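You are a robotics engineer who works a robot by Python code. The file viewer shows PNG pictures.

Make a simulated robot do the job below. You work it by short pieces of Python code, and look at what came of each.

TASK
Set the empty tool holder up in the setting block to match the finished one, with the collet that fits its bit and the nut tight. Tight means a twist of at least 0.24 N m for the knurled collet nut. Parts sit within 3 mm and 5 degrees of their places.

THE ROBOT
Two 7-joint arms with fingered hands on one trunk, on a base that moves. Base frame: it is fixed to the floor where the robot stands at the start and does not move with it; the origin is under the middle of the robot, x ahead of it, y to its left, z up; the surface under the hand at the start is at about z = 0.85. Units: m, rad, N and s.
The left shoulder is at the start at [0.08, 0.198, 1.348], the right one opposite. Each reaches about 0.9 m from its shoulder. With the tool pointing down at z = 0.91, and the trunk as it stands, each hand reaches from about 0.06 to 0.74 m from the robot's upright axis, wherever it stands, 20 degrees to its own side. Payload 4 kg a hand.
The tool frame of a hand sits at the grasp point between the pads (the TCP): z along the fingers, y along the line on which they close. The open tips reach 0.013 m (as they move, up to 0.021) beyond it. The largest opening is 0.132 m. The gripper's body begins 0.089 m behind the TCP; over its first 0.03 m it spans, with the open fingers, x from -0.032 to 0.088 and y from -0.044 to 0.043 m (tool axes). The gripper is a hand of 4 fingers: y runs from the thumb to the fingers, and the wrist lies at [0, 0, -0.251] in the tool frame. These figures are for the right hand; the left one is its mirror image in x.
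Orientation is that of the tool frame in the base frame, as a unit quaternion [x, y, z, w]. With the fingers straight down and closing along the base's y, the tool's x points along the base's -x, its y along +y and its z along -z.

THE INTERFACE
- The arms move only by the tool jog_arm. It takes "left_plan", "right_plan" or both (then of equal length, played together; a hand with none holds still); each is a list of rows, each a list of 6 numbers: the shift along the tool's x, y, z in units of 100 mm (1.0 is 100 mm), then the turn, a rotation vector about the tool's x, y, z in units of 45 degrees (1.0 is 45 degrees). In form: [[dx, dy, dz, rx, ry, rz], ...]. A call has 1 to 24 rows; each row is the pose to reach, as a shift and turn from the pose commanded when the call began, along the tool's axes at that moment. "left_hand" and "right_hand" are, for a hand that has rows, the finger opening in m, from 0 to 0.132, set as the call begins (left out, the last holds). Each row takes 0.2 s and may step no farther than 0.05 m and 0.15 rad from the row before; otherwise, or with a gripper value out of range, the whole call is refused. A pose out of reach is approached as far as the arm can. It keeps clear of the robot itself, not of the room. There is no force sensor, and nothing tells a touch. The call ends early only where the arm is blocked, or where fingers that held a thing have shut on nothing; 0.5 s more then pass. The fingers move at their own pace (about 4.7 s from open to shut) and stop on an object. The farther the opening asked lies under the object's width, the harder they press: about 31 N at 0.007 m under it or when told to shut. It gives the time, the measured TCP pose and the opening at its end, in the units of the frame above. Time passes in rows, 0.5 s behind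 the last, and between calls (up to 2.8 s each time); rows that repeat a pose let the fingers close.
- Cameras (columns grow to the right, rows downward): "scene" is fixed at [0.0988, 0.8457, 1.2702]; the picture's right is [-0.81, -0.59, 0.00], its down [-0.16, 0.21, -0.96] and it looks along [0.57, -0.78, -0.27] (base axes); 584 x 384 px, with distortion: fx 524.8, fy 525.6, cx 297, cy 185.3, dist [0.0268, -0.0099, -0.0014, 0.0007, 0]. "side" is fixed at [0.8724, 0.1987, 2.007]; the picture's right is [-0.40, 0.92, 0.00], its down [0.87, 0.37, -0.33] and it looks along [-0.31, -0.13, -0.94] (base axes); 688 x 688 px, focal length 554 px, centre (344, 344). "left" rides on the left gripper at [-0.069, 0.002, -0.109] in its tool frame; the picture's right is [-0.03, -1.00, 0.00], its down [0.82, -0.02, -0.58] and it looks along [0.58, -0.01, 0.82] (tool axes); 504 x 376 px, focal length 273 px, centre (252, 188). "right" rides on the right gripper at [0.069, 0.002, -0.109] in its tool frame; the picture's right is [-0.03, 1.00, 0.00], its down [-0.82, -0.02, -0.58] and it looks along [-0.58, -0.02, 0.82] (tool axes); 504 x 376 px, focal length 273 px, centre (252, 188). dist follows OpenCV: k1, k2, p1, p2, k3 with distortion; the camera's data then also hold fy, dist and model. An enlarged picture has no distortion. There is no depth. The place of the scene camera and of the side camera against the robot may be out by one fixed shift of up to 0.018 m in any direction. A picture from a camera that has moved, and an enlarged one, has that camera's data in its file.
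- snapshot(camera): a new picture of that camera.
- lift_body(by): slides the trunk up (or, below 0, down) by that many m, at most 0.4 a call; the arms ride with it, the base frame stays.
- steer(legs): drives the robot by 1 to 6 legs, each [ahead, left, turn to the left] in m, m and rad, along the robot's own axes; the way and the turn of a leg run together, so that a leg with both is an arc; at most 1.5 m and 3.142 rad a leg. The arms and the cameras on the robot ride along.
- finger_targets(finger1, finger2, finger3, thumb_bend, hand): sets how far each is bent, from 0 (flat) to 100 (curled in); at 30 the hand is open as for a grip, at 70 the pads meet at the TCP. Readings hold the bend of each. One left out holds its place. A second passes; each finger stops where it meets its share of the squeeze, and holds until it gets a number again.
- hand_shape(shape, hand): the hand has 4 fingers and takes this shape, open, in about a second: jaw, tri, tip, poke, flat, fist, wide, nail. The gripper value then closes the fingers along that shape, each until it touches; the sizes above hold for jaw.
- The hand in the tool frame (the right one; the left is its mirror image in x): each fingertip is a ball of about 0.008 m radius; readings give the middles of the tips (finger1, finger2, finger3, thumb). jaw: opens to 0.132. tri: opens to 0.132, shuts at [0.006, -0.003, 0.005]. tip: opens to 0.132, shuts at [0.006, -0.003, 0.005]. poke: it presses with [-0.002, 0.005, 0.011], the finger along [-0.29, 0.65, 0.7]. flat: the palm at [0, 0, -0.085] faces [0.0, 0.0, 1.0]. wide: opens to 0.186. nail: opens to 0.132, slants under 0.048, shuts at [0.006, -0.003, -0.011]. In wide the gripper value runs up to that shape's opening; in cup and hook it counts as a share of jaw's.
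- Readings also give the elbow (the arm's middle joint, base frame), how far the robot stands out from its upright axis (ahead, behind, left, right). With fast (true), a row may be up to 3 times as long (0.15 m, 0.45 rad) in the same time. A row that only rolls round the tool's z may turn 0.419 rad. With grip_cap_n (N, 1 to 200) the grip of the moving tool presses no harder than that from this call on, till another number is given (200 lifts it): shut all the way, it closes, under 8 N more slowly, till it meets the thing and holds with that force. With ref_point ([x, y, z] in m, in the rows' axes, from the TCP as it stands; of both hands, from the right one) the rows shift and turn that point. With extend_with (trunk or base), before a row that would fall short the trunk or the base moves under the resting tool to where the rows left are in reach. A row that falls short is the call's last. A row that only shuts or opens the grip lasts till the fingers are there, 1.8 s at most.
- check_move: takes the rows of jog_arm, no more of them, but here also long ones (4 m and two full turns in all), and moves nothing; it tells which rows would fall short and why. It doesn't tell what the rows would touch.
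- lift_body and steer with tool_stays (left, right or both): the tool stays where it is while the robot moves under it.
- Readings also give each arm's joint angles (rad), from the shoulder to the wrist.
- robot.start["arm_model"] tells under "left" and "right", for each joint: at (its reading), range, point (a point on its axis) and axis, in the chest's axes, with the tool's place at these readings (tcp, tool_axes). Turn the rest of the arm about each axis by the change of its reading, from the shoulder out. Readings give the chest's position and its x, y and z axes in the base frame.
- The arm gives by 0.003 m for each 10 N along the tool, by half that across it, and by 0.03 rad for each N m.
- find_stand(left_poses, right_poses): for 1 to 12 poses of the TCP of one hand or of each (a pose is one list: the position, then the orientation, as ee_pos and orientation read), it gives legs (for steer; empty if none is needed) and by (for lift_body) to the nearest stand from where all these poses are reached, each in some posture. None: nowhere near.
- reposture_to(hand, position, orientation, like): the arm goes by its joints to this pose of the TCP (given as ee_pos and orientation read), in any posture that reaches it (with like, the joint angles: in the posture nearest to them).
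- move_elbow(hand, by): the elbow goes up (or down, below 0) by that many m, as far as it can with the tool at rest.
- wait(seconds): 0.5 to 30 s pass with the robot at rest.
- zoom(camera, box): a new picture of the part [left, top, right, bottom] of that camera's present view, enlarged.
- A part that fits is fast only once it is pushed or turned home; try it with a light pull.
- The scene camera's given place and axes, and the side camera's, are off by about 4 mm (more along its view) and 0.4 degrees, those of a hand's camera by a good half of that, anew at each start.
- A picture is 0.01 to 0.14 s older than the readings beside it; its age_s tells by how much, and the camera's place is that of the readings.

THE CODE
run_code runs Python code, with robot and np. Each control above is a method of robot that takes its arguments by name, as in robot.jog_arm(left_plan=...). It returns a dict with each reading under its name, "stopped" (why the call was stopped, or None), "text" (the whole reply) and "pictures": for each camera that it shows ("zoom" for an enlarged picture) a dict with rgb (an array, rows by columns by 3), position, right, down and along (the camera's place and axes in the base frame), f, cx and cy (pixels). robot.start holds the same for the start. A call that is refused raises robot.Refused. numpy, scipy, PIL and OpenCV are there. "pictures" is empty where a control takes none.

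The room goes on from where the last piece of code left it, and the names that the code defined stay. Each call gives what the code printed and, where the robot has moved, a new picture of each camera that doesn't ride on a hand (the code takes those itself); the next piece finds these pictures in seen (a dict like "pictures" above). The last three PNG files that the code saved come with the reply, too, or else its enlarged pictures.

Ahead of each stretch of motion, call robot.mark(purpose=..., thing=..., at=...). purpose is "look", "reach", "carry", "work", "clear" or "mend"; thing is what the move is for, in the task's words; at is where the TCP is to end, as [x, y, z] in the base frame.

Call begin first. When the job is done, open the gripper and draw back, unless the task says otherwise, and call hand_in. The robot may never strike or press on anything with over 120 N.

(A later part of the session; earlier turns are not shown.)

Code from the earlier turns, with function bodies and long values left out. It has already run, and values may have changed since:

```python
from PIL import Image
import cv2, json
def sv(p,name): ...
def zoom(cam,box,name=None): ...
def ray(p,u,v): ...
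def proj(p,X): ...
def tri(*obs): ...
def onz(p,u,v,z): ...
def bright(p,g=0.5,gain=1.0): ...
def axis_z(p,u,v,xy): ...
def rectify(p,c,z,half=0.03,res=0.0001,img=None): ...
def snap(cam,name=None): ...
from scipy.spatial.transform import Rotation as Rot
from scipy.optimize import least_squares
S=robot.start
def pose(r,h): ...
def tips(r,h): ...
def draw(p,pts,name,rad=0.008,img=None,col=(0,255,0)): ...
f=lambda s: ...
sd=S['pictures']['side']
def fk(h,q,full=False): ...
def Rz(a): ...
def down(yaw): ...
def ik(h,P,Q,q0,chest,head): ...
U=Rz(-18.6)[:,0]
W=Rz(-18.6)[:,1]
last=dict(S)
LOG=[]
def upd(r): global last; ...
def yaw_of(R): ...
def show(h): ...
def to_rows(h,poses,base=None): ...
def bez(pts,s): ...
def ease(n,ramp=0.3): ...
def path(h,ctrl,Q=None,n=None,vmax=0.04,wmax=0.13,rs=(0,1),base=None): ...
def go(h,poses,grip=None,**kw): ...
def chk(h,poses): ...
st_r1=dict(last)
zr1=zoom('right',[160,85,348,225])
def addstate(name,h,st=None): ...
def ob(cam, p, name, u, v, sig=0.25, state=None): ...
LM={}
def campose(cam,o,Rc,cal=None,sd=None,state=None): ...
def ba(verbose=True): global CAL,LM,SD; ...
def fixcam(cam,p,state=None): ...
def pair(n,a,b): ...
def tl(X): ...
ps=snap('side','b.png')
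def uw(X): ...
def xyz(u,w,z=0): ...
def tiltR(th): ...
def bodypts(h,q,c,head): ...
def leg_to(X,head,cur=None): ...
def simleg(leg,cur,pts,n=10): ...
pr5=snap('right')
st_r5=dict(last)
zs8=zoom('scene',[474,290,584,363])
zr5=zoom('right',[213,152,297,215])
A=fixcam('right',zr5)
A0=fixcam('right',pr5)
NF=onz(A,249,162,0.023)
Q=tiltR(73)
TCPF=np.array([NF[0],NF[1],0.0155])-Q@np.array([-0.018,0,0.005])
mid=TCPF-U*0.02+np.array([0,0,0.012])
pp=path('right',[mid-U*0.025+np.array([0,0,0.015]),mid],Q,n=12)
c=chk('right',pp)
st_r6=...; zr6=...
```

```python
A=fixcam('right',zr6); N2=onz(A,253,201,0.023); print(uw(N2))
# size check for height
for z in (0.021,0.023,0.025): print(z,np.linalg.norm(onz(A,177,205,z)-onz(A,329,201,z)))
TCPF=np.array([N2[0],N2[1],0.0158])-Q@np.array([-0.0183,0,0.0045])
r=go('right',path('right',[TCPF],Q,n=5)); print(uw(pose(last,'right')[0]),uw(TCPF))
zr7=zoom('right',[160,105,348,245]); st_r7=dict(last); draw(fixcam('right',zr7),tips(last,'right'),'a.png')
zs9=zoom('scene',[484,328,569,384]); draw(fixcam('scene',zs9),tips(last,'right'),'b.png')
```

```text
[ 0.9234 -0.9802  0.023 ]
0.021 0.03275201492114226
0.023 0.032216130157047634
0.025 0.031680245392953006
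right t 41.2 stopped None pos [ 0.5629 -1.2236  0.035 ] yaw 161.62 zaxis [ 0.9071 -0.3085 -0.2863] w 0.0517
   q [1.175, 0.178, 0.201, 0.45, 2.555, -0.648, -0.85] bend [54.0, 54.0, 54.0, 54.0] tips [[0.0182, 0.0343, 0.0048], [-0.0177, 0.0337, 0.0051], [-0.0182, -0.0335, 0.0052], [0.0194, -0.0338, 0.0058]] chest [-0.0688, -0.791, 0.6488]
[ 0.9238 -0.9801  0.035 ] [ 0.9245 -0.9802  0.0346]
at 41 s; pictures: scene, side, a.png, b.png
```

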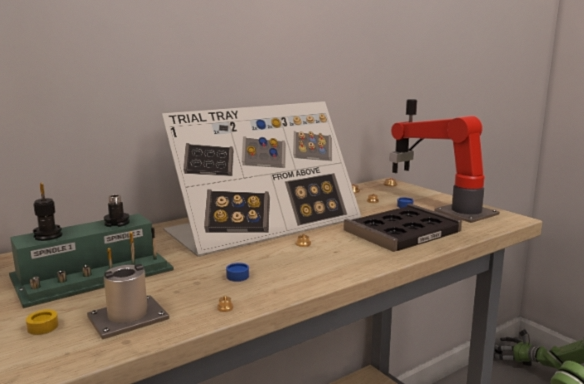

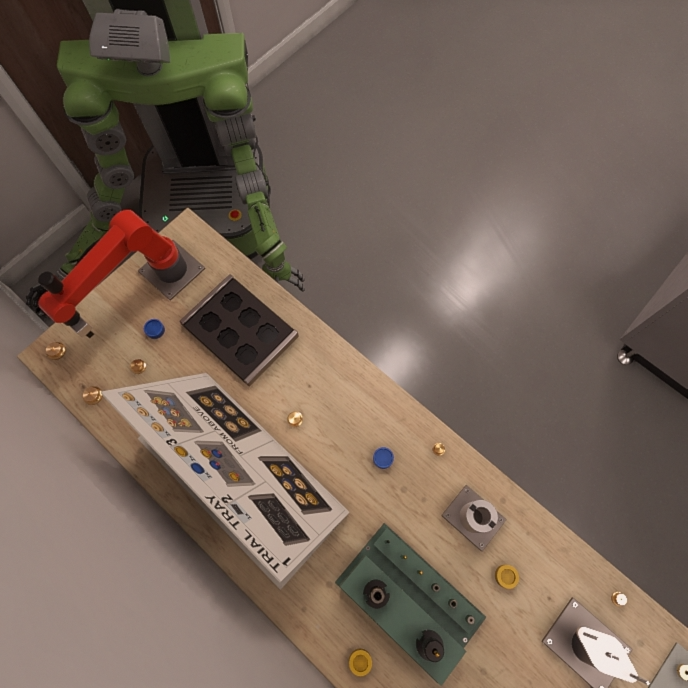

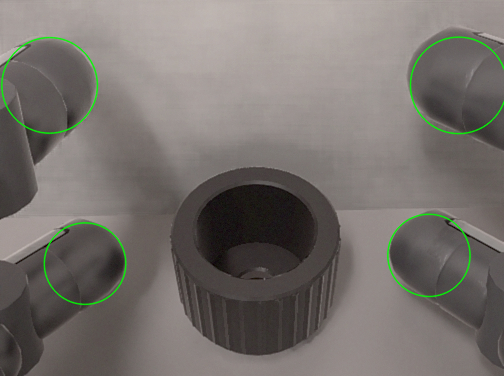

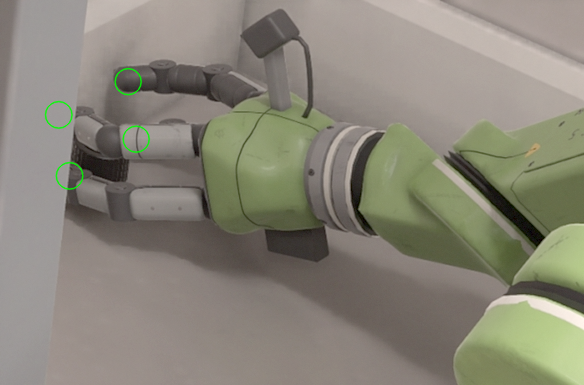

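```python
HE={}
for h in('left','right'):
    p,R=pose(S,h); c=S['pictures'][h]
    HE[h]=(R.T@(c['position']-p),Rot.from_matrix(R.T@np.stack([c['right'],c['down'],c['along']],1)).as_matrix())
def toolcam(h,p):
    o,R=campose(h,*HE[h]); q=dict(p); q.update(position=o,right=R[:,0],down=R[:,1],along=R[:,2]); return q
def picpose(h,p):
    Rc=Rot.from_matrix(np.stack([p['right'],p['down'],p['along']],1)).as_matrix(); R=Rc@HE[h][1].T
    return np.array(p['position'])-R@HE[h][0],R
def sync(h):
    p=snap(h); P,R=picpose(h,p); last[h+'_ee_pos']=P; last[h+'_orientation']=Rot.from_matrix(R).as_quat(); return p
for z,st in ((zr1,st_r1),(zr5,st_r5),(zr6,st_r6),(zr7,st_r7),(snap('right'),st_r7)):
    P,R=picpose('right',z); p0,R0=pose(st,'right'); print(P-p0,Rot.from_matrix(R@R0.T).as_rotvec())
def circ(c,n,r,k=72):
    n=np.array(n,float);n/=np.linalg.norm(n);a=np.cross(n,[0.3,0.9,0.1]);a/=np.linalg.norm(a);b=np.cross(n,a);t=np.linspace(0,2*np.pi,k,endpoint=False)[:,None]
    return np.array(c)+r*(np.cos(t)*a+np.sin(t)*b)
def fitcirc(cam,pts,n,r,c0):
    n=np.array(n,float)
    def f(c):
        out=[]
        for u,v in pts:
            o,d=ray(cam,u,v);X=o+d*((c-o)@n)/(d@n);out.append((np.linalg.norm(X-c)-r)*1000)
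        return out
    o=least_squares(f,np.array(c0,float),x_scale=1e-3);return o.x,np.round(o.fun,2)
up=P_up=R.T@np.array([0,0,1.])
c,e=fitcirc(toolcam('right',zr7),[(171,234),(340,231),(254,167),(257,301),(190,192),(320,190)],up,0.0156,[-0.01,0,0.003]);print(c,e)
m=np.array([-0.018,0,0.005]); d=m-c; print('tips below rim',-d@up,'lateral',R@(d-up*(d@up))@U,R@(d-up*(d@up))@W, proj(toolcam('right',zr7),m))
```

```text
[-0.      0.     -0.0019] [0.0024 0.0003 0.0024]
[ 0.004  -0.0015  0.0005] [-0.0011  0.0009 -0.0041]
[0.0002 0.0002 0.0012] [-0.0002 -0.0007 -0.0009]
[ 0.0028 -0.0005  0.001 ] [-0.0005  0.0042 -0.0012]
[ 0.0028 -0.0005  0.001 ] [-0.0005  0.0042 -0.0012]
[-0.0106  0.0006  0.0002] [ 0.02  0.02 -0.05 -0.03  0.02  0.02]
tips below rim 0.008497080085207198 lateral 0.002482296514049451 0.0005193847437393673 [253.0086 245.5642]
at 41 s; pictures: none, as the robot has not moved
```

```python
def hold(h,grip,n=1,**kw):
    r=upd(robot.jog_arm(**{h+'_plan':[[0]*6]*n,h+'_hand':grip},**kw)); show(h); return r
r=hold('right',0.024)
zr8=zoom('right',[160,105,348,245]); Image.fromarray(bright(zr8,0.6,1.5)).resize((1008,752),Image.LANCZOS).save('a.png')
zs9=zoom('scene',[484,333,554,379]); Image.fromarray(bright(zs9,0.6,1.5)).save('b.png')
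```

```text
right t 42.5 stopped None pos [ 0.5637 -1.2231  0.0369] yaw 161.62 zaxis [ 0.9071 -0.3085 -0.2863] w 0.023
   q [1.175, 0.176, 0.206, 0.452, 2.55, -0.646, -0.846] bend [64.0, 61.0, 61.0, 63.0] tips [[0.0182, 0.0177, 0.0043], [-0.0176, 0.0219, 0.0057], [-0.0174, -0.0215, 0.0056], [0.0186, -0.0185, 0.0049]] chest [-0.0689, -0.7909, 0.6489]
at 43 s; pictures: scene, side, a.png, b.png
```

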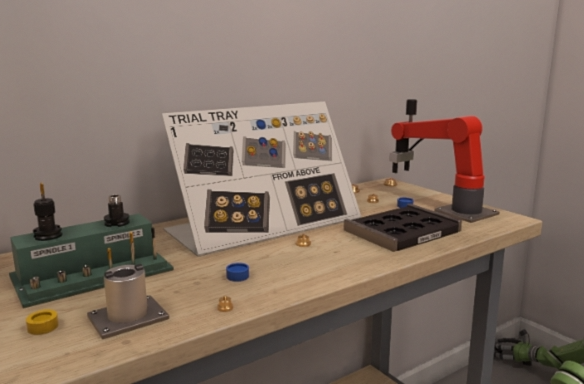

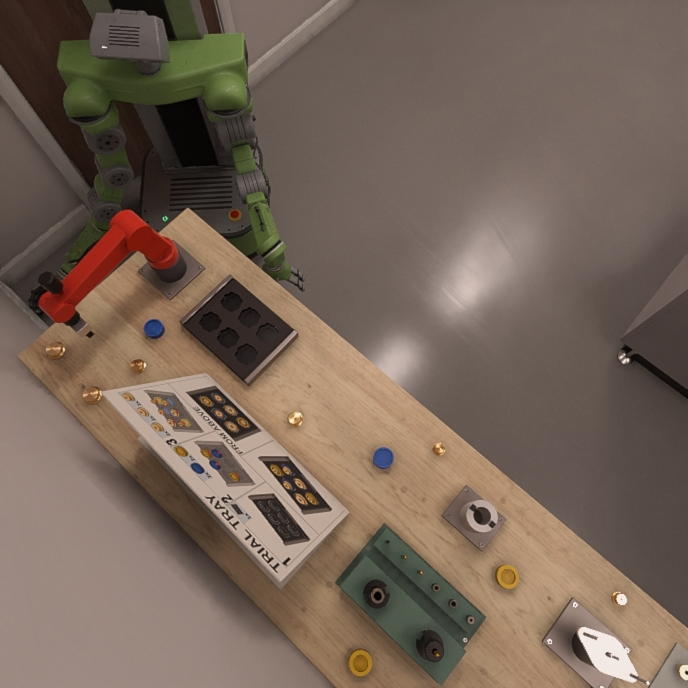

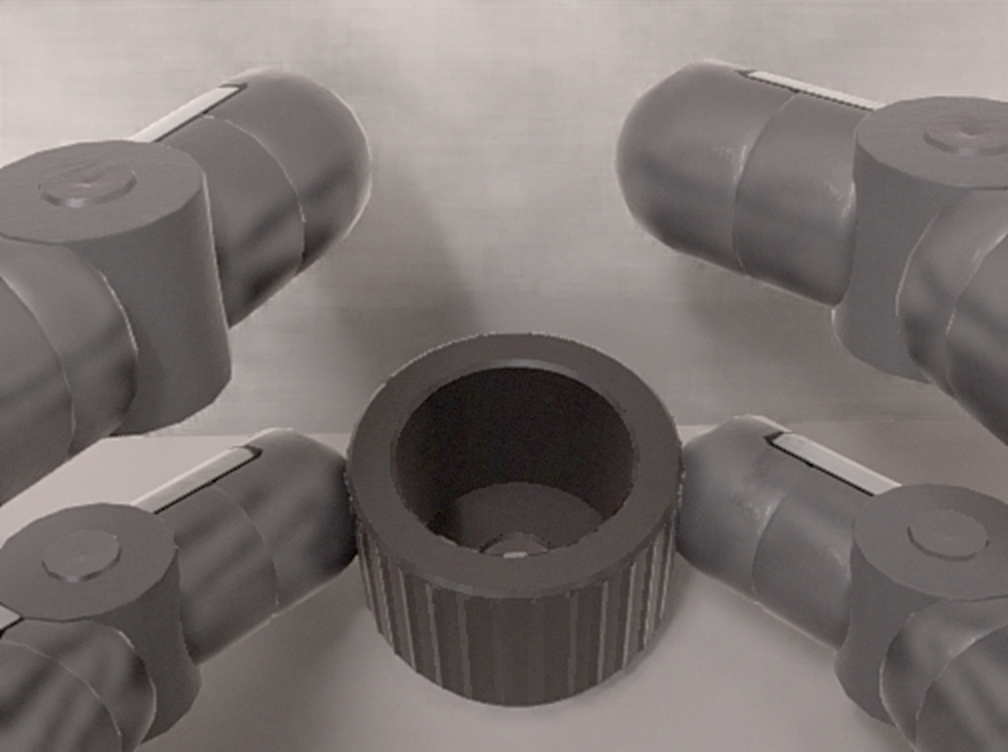

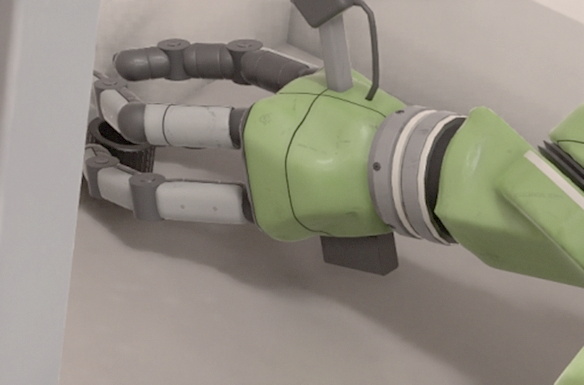

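```python
p,R=pose(last,'right')
r=go('right',path('right',[p+[0,0,0.03]-U*0.01,xyz(0.86,-0.98,0.10)],Q,n=7))
zr9=zoom('right',[160,105,348,245]); Image.fromarray(bright(zr9,0.6,1.5)).resize((1008,752),Image.LANCZOS).save('a.png')
```

```text
right t 44.4 stopped None pos [ 0.5062 -1.2073  0.1068] yaw 162.49 zaxis [ 0.9076 -0.3078 -0.2857] w 0.024
   q [1.267, -0.45, 0.833, 0.691, 2.056, -0.567, -0.389] bend [63.0, 62.0, 62.0, 63.0] tips [[0.0179, 0.0204, 0.0054], [-0.0181, 0.0223, 0.0053], [-0.0189, -0.0208, 0.0048], [0.0183, -0.0199, 0.0054]] chest [-0.0689, -0.791, 0.649]
at 45 s; pictures: scene, side, a.png
```

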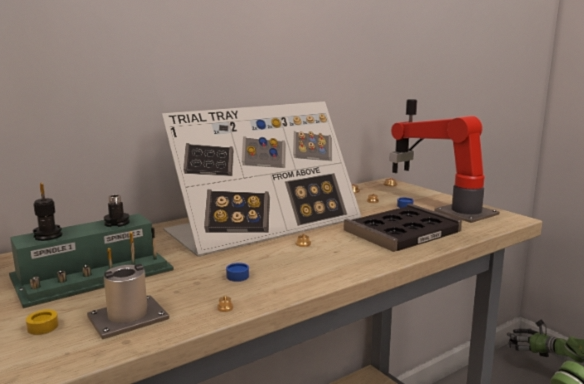

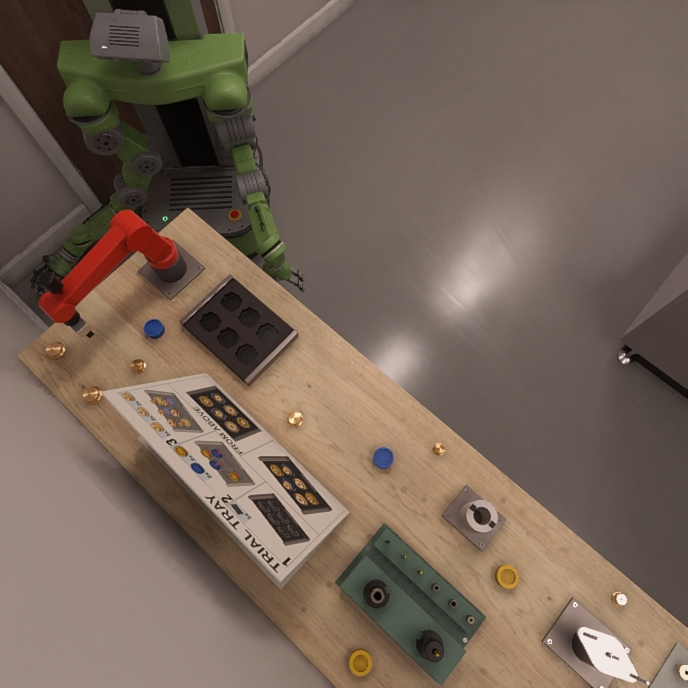

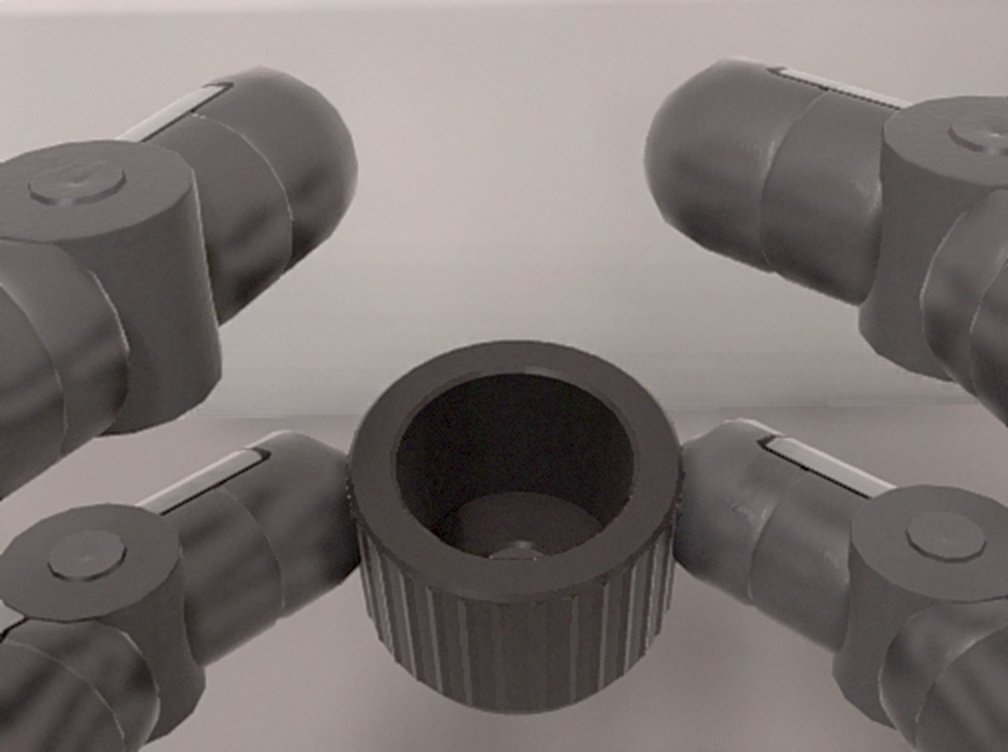

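```python
def nutshift(z,ref):
    a=cv2.cvtColor(bright(ref,0.6,1.5),cv2.COLOR_RGB2GRAY)[185:345,190:325]; b=cv2.cvtColor(bright(z,0.6,1.5),cv2.COLOR_RGB2GRAY)
    m=cv2.matchTemplate(b,a,cv2.TM_CCOEFF_NORMED); _,v,_,l=cv2.minMaxLoc(m); return l[0]-190,l[1]-185,round(v,2)
robot.mark(purpose='mend',thing='knurled collet nut',at=[0.506,-1.207,0.867])
r=upd(robot.lift_body(by=0.4)); print(last['stopped'],last['right_ee_pos'])
z=zoom('right',[160,105,348,245]); s=nutshift(z,zr9); print(s)
if abs(s[1])<8 and s[2]>0.8:
    r=upd(robot.lift_body(by=0.36)); show('right'); print(last['trunk travel left (down, up)'])
    z=zoom('right',[160,105,348,245]); print(nutshift(z,zr9))
Image.fromarray(bright(z,0.6,1.5)).resize((1008,752),Image.LANCZOS).save('a.png')
```

```text
None [0.5029, -1.2043, 0.4996]
(-1, 1, 0.97)
right t 55.5 stopped None pos [ 0.5038 -1.2037  0.8588] yaw 161.42 zaxis [ 0.9057 -0.3048 -0.2947] w 0.0237
   q [1.269, -0.478, 0.88, 0.654, 2.058, -0.571, -0.389] bend [63.0, 62.0, 62.0, 63.0] tips [[0.0179, 0.0204, 0.0054], [-0.018, 0.0208, 0.0053], [-0.0189, -0.0208, 0.0048], [0.0183, -0.0199, 0.0054]] chest [-0.0685, -0.7902, 1.4046]
[-0.818, 0.022]
(-1, 0, 0.94)
at 55 s; pictures: scene, side, a.png
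```

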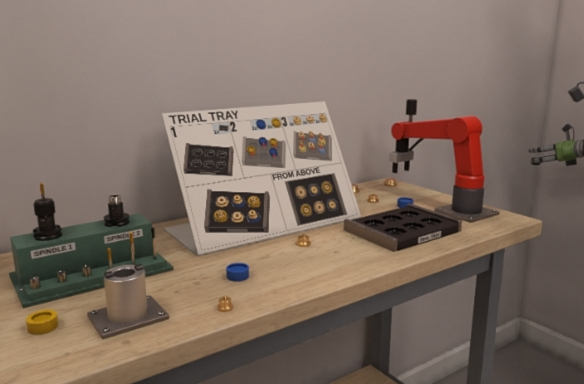

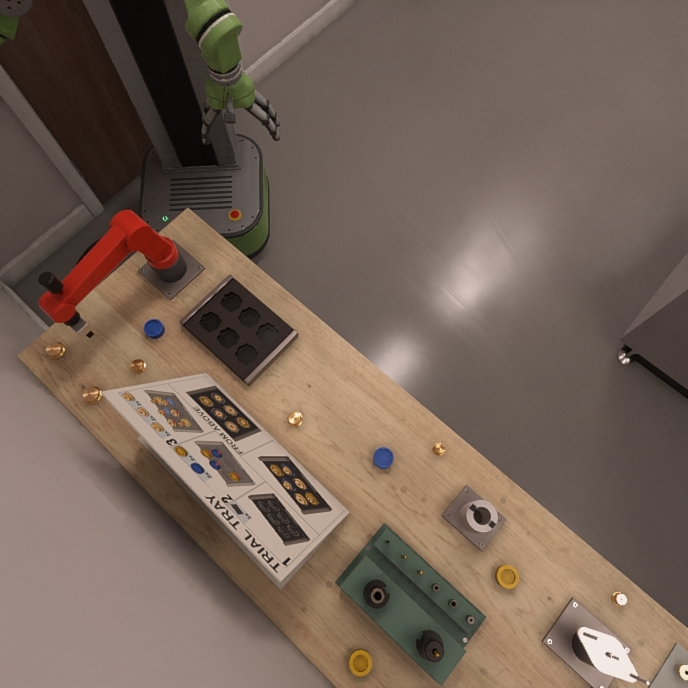

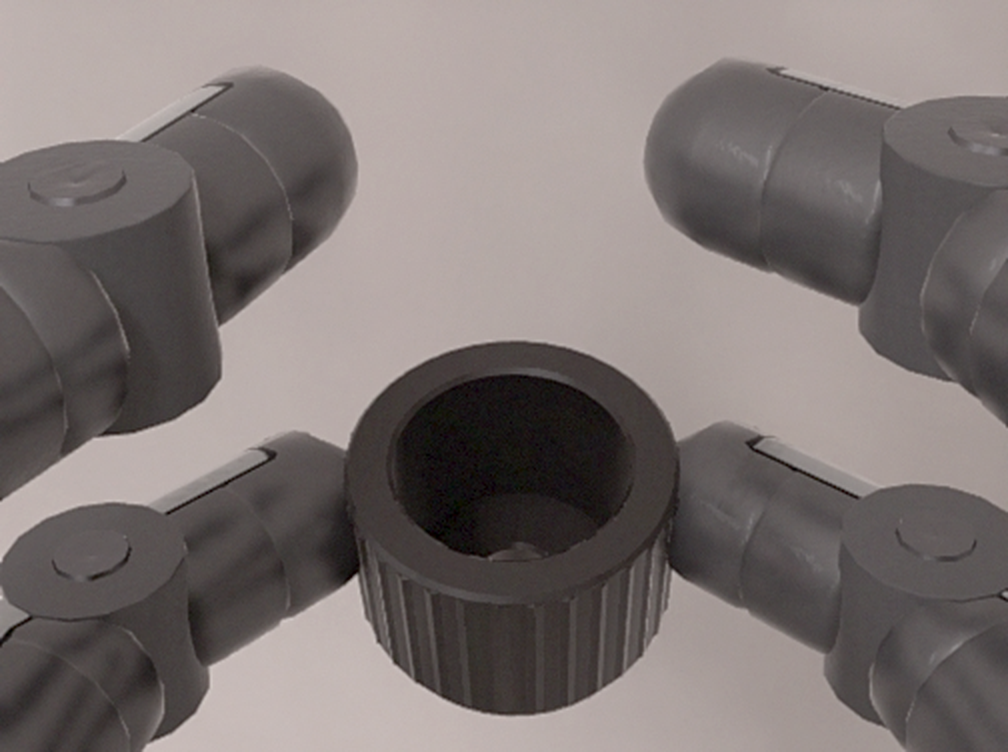

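```python
def frame(z,xh):
    z=np.array(z,float);z/=np.linalg.norm(z);x=np.array(xh,float);x=x-z*(x@z);x/=np.linalg.norm(x);return np.stack([x,np.cross(z,x),z],1)
cnow=np.array(last['chest position']); hd=np.degrees(last['robot x, y, heading'][2])
Rp=frame([np.sin(np.radians(25)),np.cos(np.radians(25)),0.0],[0,0,1]); Pp=np.array([0.39,-0.04,0.985])
q0=np.array(last['right_joint angles'])
Pw=np.r_[cnow[:2],0]+Rz(hd)@Pp; Qw=Rz(hd)@Rp
x,e1,e2=ik('right',Pw,Qw,np.array([0.3,-0.6,1.0,0.9,1.8,-1.8,0]),cnow,hd); print(x.round(2),e1,e2); qpark=x
PP=[]
for s in ease(22):
    P,Qq,pts=bodypts('right',q0+(x-q0)*s,cnow,hd); PP.append((P,Qq))
for P,Qq in PP[::3]: print('  ',uw(P).round(3),uw(Qq[:,2]).round(2),uw(Qq[:,0]).round(2))
chk('right',PP)
lg=leg_to(xyz(0.16,0.40),np.radians(-18.6)); print(lg)
simleg(lg,last['robot x, y, heading'],[(0,0),(0.44,-0.06),(0.54,0.29),(0.25,-0.22),(0.3,-0.33),(-0.25,0.22)])
print('cart',uw(onz(fixcam('side',ps),622,358,0.03)),uw(onz(fixcam('side',ps),620,340,0.12)))
cW=xyz(0.16,0.40,1.405)
# handover pose
t=np.radians(17); a=np.radians(25)
zh=np.array([np.sin(a)*np.cos(t),np.cos(a)*np.cos(t),np.sin(t)]); Rh=Rz(-18.6)@frame(zh,[0,0,-1])
for q7 in (-2.9,2.9):
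    g=qpark.copy(); g[6]=q7; print('handover',ik('right',xyz(0.55,0.48,1.02),Rh,g,cW,-18.6))
```

```text
[ 0.33 -0.81  1.02  0.97  2.16 -1.77  0.16] 0.00040111112102779694 7.803325177007541e-05
   [ 0.86  -0.981  0.86 ] [ 0.96  0.01 -0.29] [ 0.29 -0.    0.96]
   [ 0.865 -0.928  0.873] [ 0.96  0.14 -0.25] [0.25 0.01 0.97]
   [ 0.852 -0.815  0.9  ] [ 0.89  0.43 -0.17] [0.18 0.03 0.98]
   [ 0.798 -0.693  0.93 ] [ 0.68  0.73 -0.09] [0.11 0.03 0.99]
   [ 0.708 -0.598  0.955] [ 0.36  0.93 -0.03] [0.06 0.01 1.  ]
   [ 0.599 -0.542  0.974] [-0.  1. -0.] [0.03 0.   1.  ]
   [ 0.519 -0.526  0.983] [-0.26  0.97  0.  ] [0.01 0.   1.  ]
   [ 0.493 -0.525  0.985] [-0.34  0.94 -0.  ] [-0.  0.  1.]
every row is in reach
right fingertips at the last pose, as now bent (base frame): [[0.318, -0.649, 1.003], [0.319, -0.649, 0.967], [0.277, -0.65, 0.967], [0.278, -0.65, 1.004]]
[0.4320878188318417, 1.121341594020724, -0.7796312408709454]
0.0 [array([ 0.186, -0.771]), array([ 0.541, -0.505]), array([ 0.366, -0.185]), array([ 0.518, -0.752]), array([ 0.631, -0.795]), array([-0.147, -0.791])]
0.1 [array([ 0.142, -0.659]), array([ 0.517, -0.421]), array([ 0.367, -0.089]), array([ 0.475, -0.666]), array([ 0.584, -0.718]), array([-0.191, -0.653])]
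0.2 [array([ 0.107, -0.544]), array([ 0.499, -0.336]), array([0.376, 0.006]), array([ 0.439, -0.577]), array([ 0.543, -0.637]), array([-0.224, -0.512])]
0.3 [array([ 0.081, -0.427]), array([ 0.488, -0.25 ]), array([0.392, 0.101]), array([ 0.409, -0.485]), array([ 0.509, -0.553]), array([-0.247, -0.369])]
0.4 [array([ 0.065, -0.308]), array([ 0.484, -0.163]), array([0.416, 0.194]), array([ 0.387, -0.392]), array([ 0.481, -0.467]), array([-0.258, -0.224])]
0.5 [array([ 0.057, -0.188]), array([ 0.487, -0.076]), array([0.447, 0.285]), array([ 0.372, -0.297]), array([ 0.46 , -0.379]), array([-0.258, -0.08 ])]
0.6 [array([ 0.059, -0.068]), array([0.497, 0.01 ]), array([0.484, 0.374]), array([ 0.365, -0.201]), array([ 0.446, -0.29 ]), array([-0.246,  0.065])]
0.7 [array([0.071, 0.052]), array([0.513, 0.095]), array([0.529, 0.459]), array([ 0.365, -0.105]), array([ 0.439, -0.2  ]), array([-0.223,  0.208])]
0.8 [array([0.091, 0.17 ]), array([0.535, 0.179]), array([0.58, 0.54]), array([ 0.373, -0.009]), array([ 0.439, -0.109]), array([-0.19 ,  0.348])]
0.9 [array([0.121, 0.286]), array([0.565, 0.261]), array([0.637, 0.617]), array([0.388, 0.086]), array([ 0.446, -0.019]), array([-0.145,  0.486])]
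1.0 [array([0.16, 0.4 ]), array([0.6 , 0.34]), array([0.7 , 0.69]), array([0.41, 0.18]), array([0.46, 0.07]), array([-0.09,  0.62])]
cart [-0.4023  0.8055  0.03  ] [-0.4026  0.7479  0.12  ]
handover (array([-0.1547, -0.1774, -0.2112,  1.7815,  2.249 , -1.3256, -3.002 ]), np.float64(14.763014110344594), np.float64(9.080319617002456))
handover (array([-0.2792, -0.6951,  0.9279,  0.8493,  2.6024, -1.3452,  2.7746]), np.float64(0.0014903312687468387), np.float64(0.0005970630565001199))
at 55 s; pictures: scene, side
```

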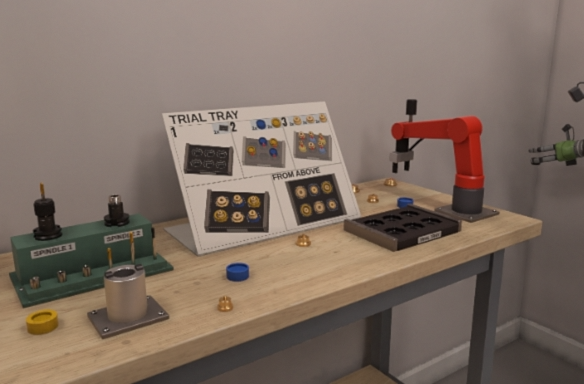

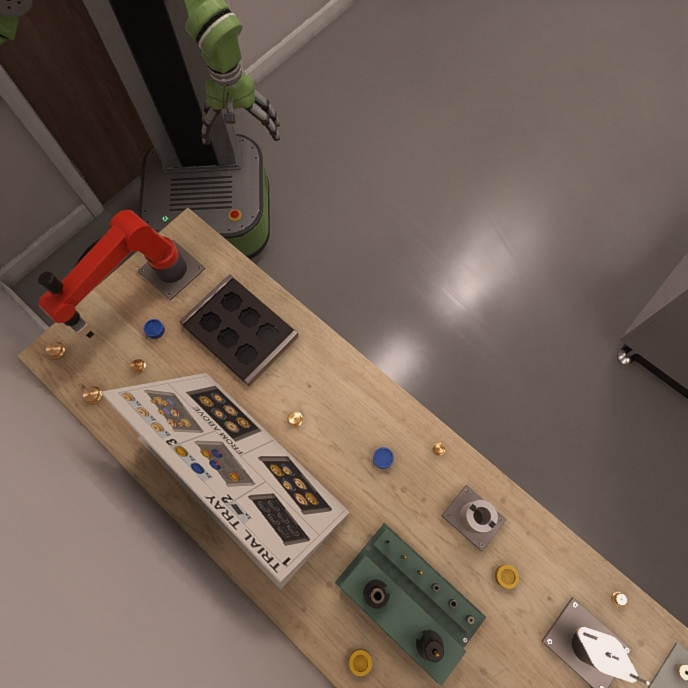

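```python
Pend=xyz(0.16,0.40)+Rz(-18.6)@Pp
robot.mark(purpose='carry',thing='knurled collet nut',at=[float(v) for v in Pend])
r=go('right',PP)
z=zoom('right',[160,105,348,245]); s=nutshift(z,zr9); print(s)
if not last['stopped'] and abs(s[1])<8:
    h1=np.radians(27-18.6); X1=xyz(0.01,-0.3)
    legs=[leg_to(X1,h1),leg_to(xyz(0.16,0.40),np.radians(-18.6),cur=[X1[0],X1[1],h1])]
    r=upd(robot.steer(legs=legs)); show('right'); show('left'); print(last['robot x, y, heading'],uw(np.r_[last['robot x, y, heading'][:2],0]))
pr10=snap('right','a.png'); pl10=snap('left','b.png')
```

```text
right t 59.3 stopped stopped in row 18 (right hand): the arm was blocked; the commanded pose is now the measured one pos [ 0.3987 -0.7074  0.9723] yaw 175.09 zaxis [ 0.3454  0.9384 -0.0087] w 0.0237
   q [0.511, -0.75, 0.942, 0.991, 2.131, -1.538, 0.079] bend [63.0, 63.0, 62.0, 63.0] tips [[0.0179, 0.0204, 0.0054], [-0.0182, 0.0204, 0.0059], [-0.0189, -0.0208, 0.0048], [0.0187, -0.0198, 0.0053]] chest [-0.0685, -0.7897, 1.4048]
(-1, 1, 0.87)
at 59 s; pictures: scene, side, a.png, b.png
```

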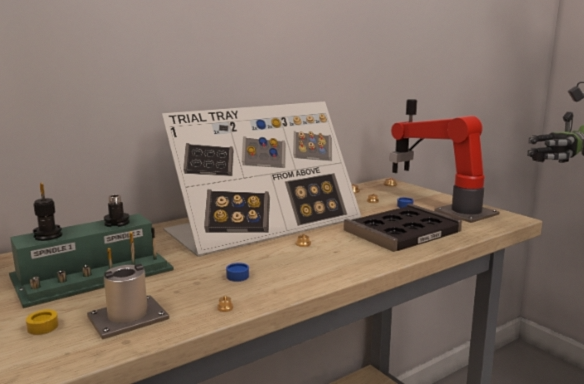

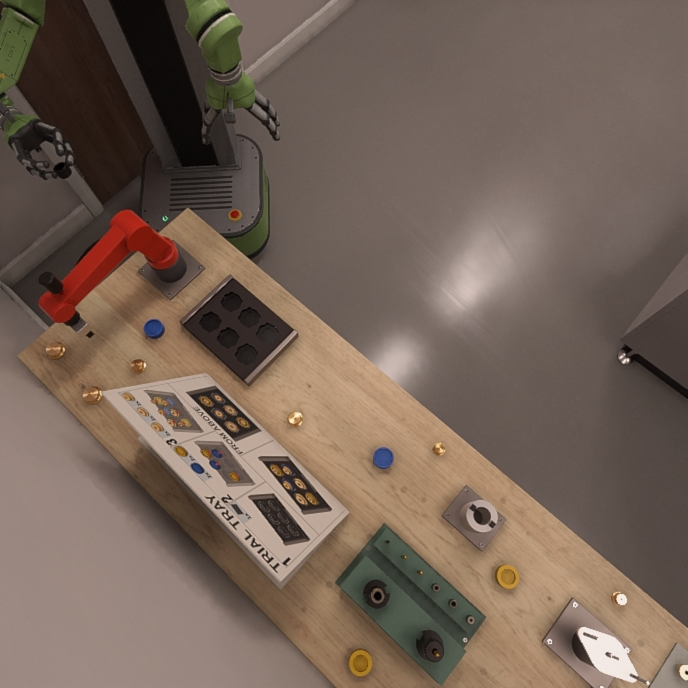

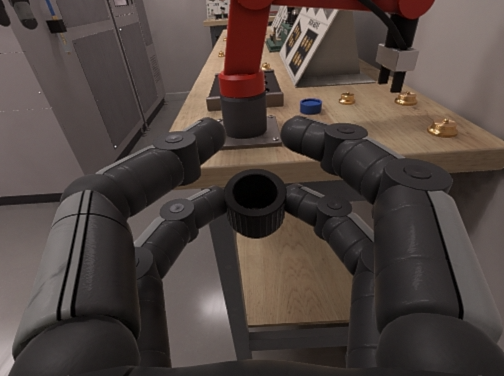

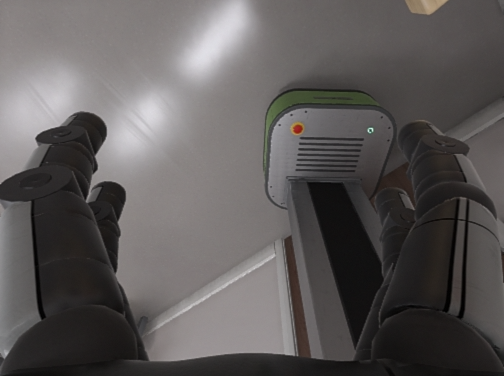

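```python
print(r['text'])
q=np.array(last['right_joint angles']); print(fk('right',q,True)[2])
print(fk('right',LOG[-2]['right_joint angles'],True)[2])
z=zoom('side',[0,0,300,300]); Image.fromarray(bright(z,0.7,1.3)).save('a.png')
Cc=fixcam('side',sd)
for uv in [(371,84),(487,120),(361,256),(465,274)]: print(uv,[onz(Cc,*uv,zz).round(3) for zz in (0.28,0.9)])
print([onz(Cc,*uv,1.05).round(3) for uv in [(383,5),(510,5)]])
```

```text
time: 59.3
left_ee_pos: [0.2028, -0.3308, 1.0372]
left_orientation: [-0.227, 0.974, 0.001, -0.001]
left_gripper_width: 0.1315
left_shape: jaw
left_bend: [30.0, 30.0, 30.0, 30.0]
left_fingertips: [[-0.0181, 0.0731, 0.0046], [0.0184, 0.0738, 0.0057], [0.0177, -0.0737, 0.0056], [-0.0182, -0.0736, 0.0044]]
left_joint angles: [0.248, -0.475, 1.494, 0.97, 1.091, -2.635, 2.414]
left_elbow: [-0.0214, -0.5257, 1.1971]
right_ee_pos: [0.3987, -0.7074, 0.9723]
right_orientation: [0.589, 0.397, 0.571, -0.412]
right_gripper_width: 0.0237
right_shape: jaw
right_bend: [63.0, 63.0, 62.0, 63.0]
right_fingertips: [[0.0179, 0.0204, 0.0054], [-0.0182, 0.0204, 0.0059], [-0.0189, -0.0208, 0.0048], [0.0187, -0.0198, 0.0053]]
right_joint angles: [0.511, -0.75, 0.942, 0.991, 2.131, -1.538, 0.079]
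right_elbow: [0.0434, -0.9282, 1.121]
right joints allow a turn about the tool's z of: [0.0, -3.142]
trunk travel left (down, up): [-0.816, 0.024]
robot x, y, heading: [-0.0699, -0.7902, 0.455]
stands out: [0.543, 0.275, 0.374, 0.369]
chest position: [-0.0685, -0.7897, 1.4048]
chest axes: [[0.8961, 0.4438, -0.0015], [-0.4438, 0.8961, 0.0001], [0.0013, 0.0006, 1.0]]
stopped in row 18 (right hand): the arm was blocked; the commanded pose is now the measured one
[[ 0.0771 -0.1984  0.1002]
 [ 0.0773 -0.1984  0.0002]
 [-0.0224 -0.1423 -0.1228]
 [ 0.0368 -0.1751 -0.2807]
 [ 0.1038 -0.2126 -0.3509]
 [ 0.2716 -0.3065 -0.4291]
 [ 0.3222 -0.2582 -0.4294]]
[[ 0.0771 -0.1984  0.1002]
 [ 0.0772 -0.1983  0.0002]
 [ 0.0546 -0.1244 -0.1489]
 [ 0.0843 -0.2187 -0.2893]
 [ 0.1044 -0.2829 -0.3688]
 [ 0.1583 -0.4553 -0.471 ]
 [ 0.2057 -0.5025 -0.4916]]
(371, 84) [array([-0.732, -0.38 ,  0.28 ]), array([-0.152, -0.17 ,  0.9  ])]
(487, 120) [array([-0.743,  0.098,  0.28 ]), array([-0.158,  0.135,  0.9  ])]
(361, 256) [array([-0.009, -0.121,  0.28 ]), array([ 0.31 , -0.004,  0.9  ])]
(465, 274) [array([-0.085,  0.235,  0.28 ]), array([0.262, 0.223, 0.9  ])]
[array([-0.239, -0.182,  1.05 ]), array([-0.354,  0.09 ,  1.05 ])]
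at 59 s; pictures: a.png
```

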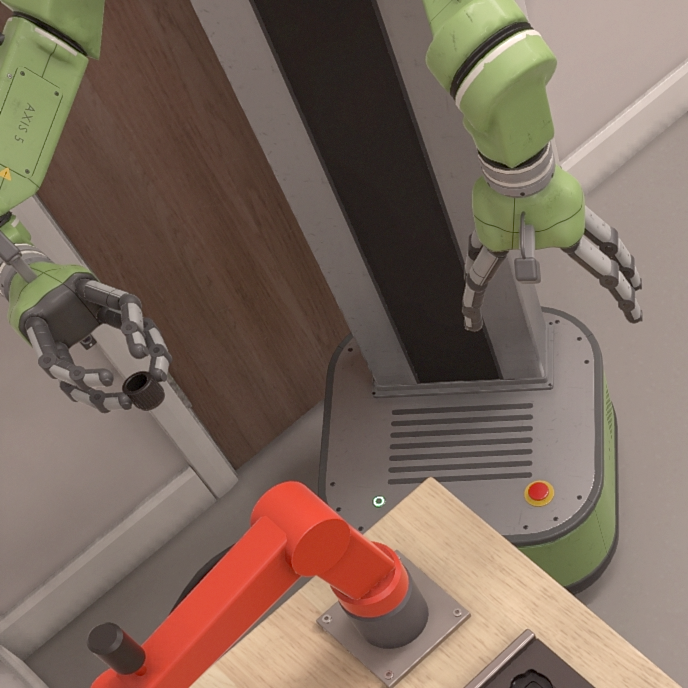

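```python
h1=np.radians(25-18.6); X1=xyz(-0.07,-0.33)
legs=[leg_to(X1,h1),leg_to(xyz(0.125,0.40),np.radians(-18.6),cur=[X1[0],X1[1],h1])]
pts=[(0,0),(0.47,-0.12),(0.46,-0.21),(0.36,-0.35),(0.54,0.29),(-0.25,0.22)]
simleg(legs[0],last['robot x, y, heading'],pts,5); simleg(legs[1],[X1[0],X1[1],h1],pts,8)
robot.mark(purpose='carry',thing='knurled collet nut',at=[float(v) for v in xyz(0.581,0.269,0.972)])
r=upd(robot.steer(legs=legs)); show('right'); show('left'); print(last['robot x, y, heading'],uw(np.r_[last['robot x, y, heading'][:2],0]))
pr10=snap('right','a.png'); pl10=snap('left','b.png')
```

```text
0.0 [array([ 0.186, -0.771]), array([ 0.604, -0.526]), array([ 0.661, -0.597]), array([ 0.688, -0.767]), array([ 0.366, -0.185]), array([-0.147, -0.791])]
0.2 [array([ 0.123, -0.69 ]), array([ 0.557, -0.475]), array([ 0.608, -0.549]), array([ 0.624, -0.721]), array([ 0.343, -0.118]), array([-0.21 , -0.687])]
0.4 [array([ 0.065, -0.606]), array([ 0.514, -0.42 ]), array([ 0.56 , -0.498]), array([ 0.563, -0.67 ]), array([ 0.324, -0.05 ]), array([-0.267, -0.579])]
0.6 [array([ 0.014, -0.517]), array([ 0.474, -0.363]), array([ 0.514, -0.444]), array([ 0.506, -0.615]), array([0.31, 0.02]), array([-0.315, -0.468])]
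0.8 [array([-0.031, -0.425]), array([ 0.438, -0.302]), array([ 0.473, -0.386]), array([ 0.453, -0.557]), array([0.301, 0.09 ]), array([-0.356, -0.353])]
1.0 [array([-0.07, -0.33]), array([ 0.407, -0.24 ]), array([ 0.436, -0.326]), array([ 0.404, -0.495]), array([0.297, 0.161]), array([-0.39 , -0.236])]
0.0 [array([-0.07, -0.33]), array([ 0.407, -0.24 ]), array([ 0.436, -0.326]), array([ 0.404, -0.495]), array([0.297, 0.161]), array([-0.39 , -0.236])]
0.1 [array([-0.063, -0.235]), array([ 0.418, -0.171]), array([ 0.442, -0.259]), array([ 0.401, -0.426]), array([0.33 , 0.235]), array([-0.377, -0.124])]
0.2 [array([-0.051, -0.141]), array([ 0.432, -0.103]), array([ 0.452, -0.192]), array([ 0.402, -0.356]), array([0.367, 0.308]), array([-0.359, -0.013])]
0.4 [array([-0.035, -0.047]), array([ 0.45 , -0.036]), array([ 0.465, -0.125]), array([ 0.406, -0.287]), array([0.407, 0.378]), array([-0.335,  0.098])]
0.5 [array([-0.012,  0.046]), array([0.472, 0.03 ]), array([ 0.482, -0.06 ]), array([ 0.415, -0.218]), array([0.452, 0.446]), array([-0.304,  0.206])]
0.6 [array([0.015, 0.137]), array([0.498, 0.095]), array([0.503, 0.005]), array([ 0.427, -0.15 ]), array([0.5  , 0.511]), array([-0.268,  0.313])]
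0.8 [array([0.047, 0.227]), array([0.527, 0.158]), array([0.527, 0.068]), array([ 0.443, -0.082]), array([0.552, 0.574]), array([-0.226,  0.418])]
0.9 [array([0.083, 0.314]), array([0.559, 0.22 ]), array([0.554, 0.13 ]), array([ 0.462, -0.015]), array([0.607, 0.633]), array([-0.178,  0.52 ])]
1.0 [array([0.125, 0.4  ]), array([0.595, 0.28 ]), array([0.585, 0.19 ]), array([0.485, 0.05 ]), array([0.665, 0.69 ]), array([-0.125,  0.62 ])]
right t 102.4 stopped None pos [0.6327 0.0806 0.9723] yaw 132.70 zaxis [ 0.8994  0.4371 -0.0099] w 0.0232
   q [0.511, -0.749, 0.941, 0.988, 2.131, -1.536, 0.077] bend [63.0, 63.0, 63.0, 63.0] tips [[0.0179, 0.0204, 0.0054], [-0.0182, 0.0204, 0.0059], [-0.0179, -0.02, 0.0049], [0.0187, -0.0198, 0.0053]] chest [0.2396, 0.3463, 1.4045]
left t 102.4 stopped None pos [0.7531 0.4874 1.0351] yaw -17.61 zaxis [-0.0023 -0.0017 -1.    ] w 0.1315
   q [0.248, -0.475, 1.494, 0.969, 1.093, -2.635, 2.414] bend [30.0, 30.0, 30.0, 30.0] tips [[-0.0181, 0.0731, 0.0046], [0.0184, 0.0738, 0.0057], [0.0177, -0.0737, 0.0056], [-0.0182, -0.0736, 0.0044]] chest [0.2396, 0.3463, 1.4045]
[0.2332, 0.3403, -0.312] [0.1125 0.3969 0.    ]
at 103 s; pictures: scene, side, a.png, b.png
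```

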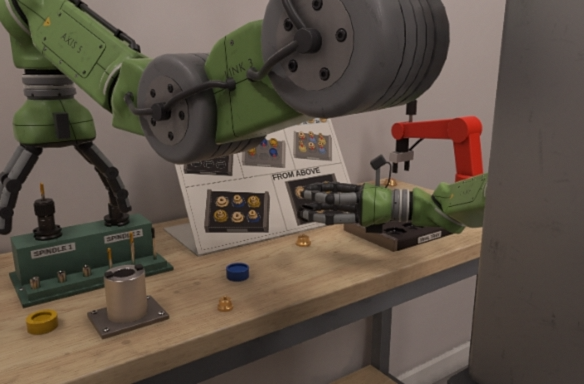

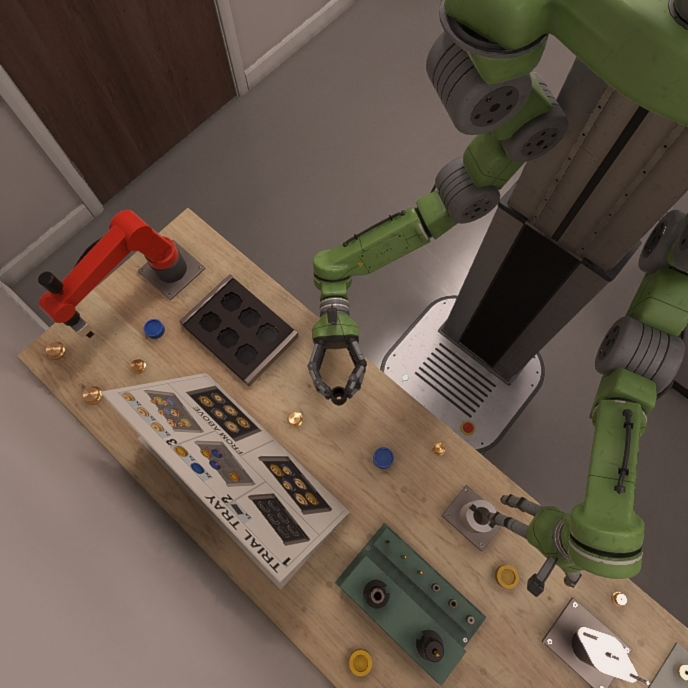

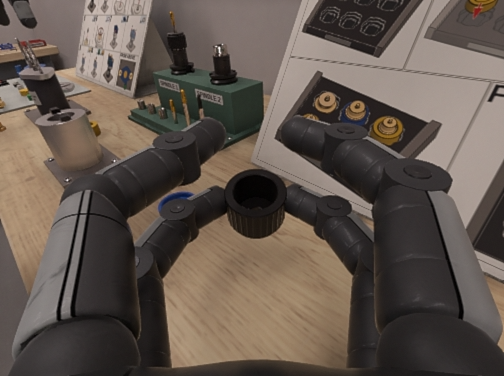

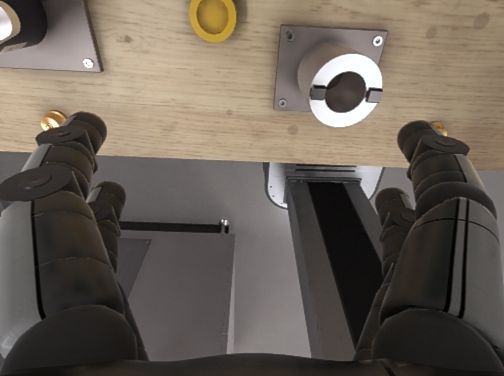

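```python
print(nutshift(zoom('right',[160,105,348,245]),zr9))
def big(p,name,g=0.6,gain=1.5,k=2):
    im=bright(p,g,gain); Image.fromarray(im).resize((im.shape[1]*k,im.shape[0]*k),Image.LANCZOS).save(name)
zl_a=zoom('left',[10,100,170,220]); big(zl_a,'a.png')
zl_b=zoom('left',[335,105,495,225]); big(zl_b,'b.png')
zl_c=zoom('left',[255,17,405,129]); big(zl_c,'c.png',0.9,1.0)
TL=np.array([[-0.018,0.0738,0.005],[0.018,0.0738,0.005],[0.018,-0.0738,0.005],[-0.018,-0.0738,0.005]])
print(proj(toolcam('left',zl_a),TL)*2,proj(toolcam('left',zl_b),TL)*2)
for n in ('blk','bs_far_l','bs_far_r','key_l','key_r'): print(n,proj(fixcam('left',zl_c),LM[n])*2)
print(picpose('left',zl_c)[0],pose(last,'left')[0])
```

```text
(0, 1, 0.94)
[[ 495.4882  180.8257]
 [ 633.3658  585.1009]
 [2379.9729  615.7634]
 [2533.9686  223.3932]] [[-1541.1118   149.6257]
 [-1403.2342   553.9009]
 [  343.3729   584.5634]
 [  497.3686   192.1932]]
blk [606.6704 518.8335]
bs_far_l [236.4713 136.6128]
bs_far_r [830.2473 170.1297]
key_l [432.6406 528.8702]
key_r [814.6015 545.4827]
[0.7523 0.4869 1.0357] [0.7531 0.4874 1.0351]
at 103 s; pictures: a.png, b.png, c.png
```

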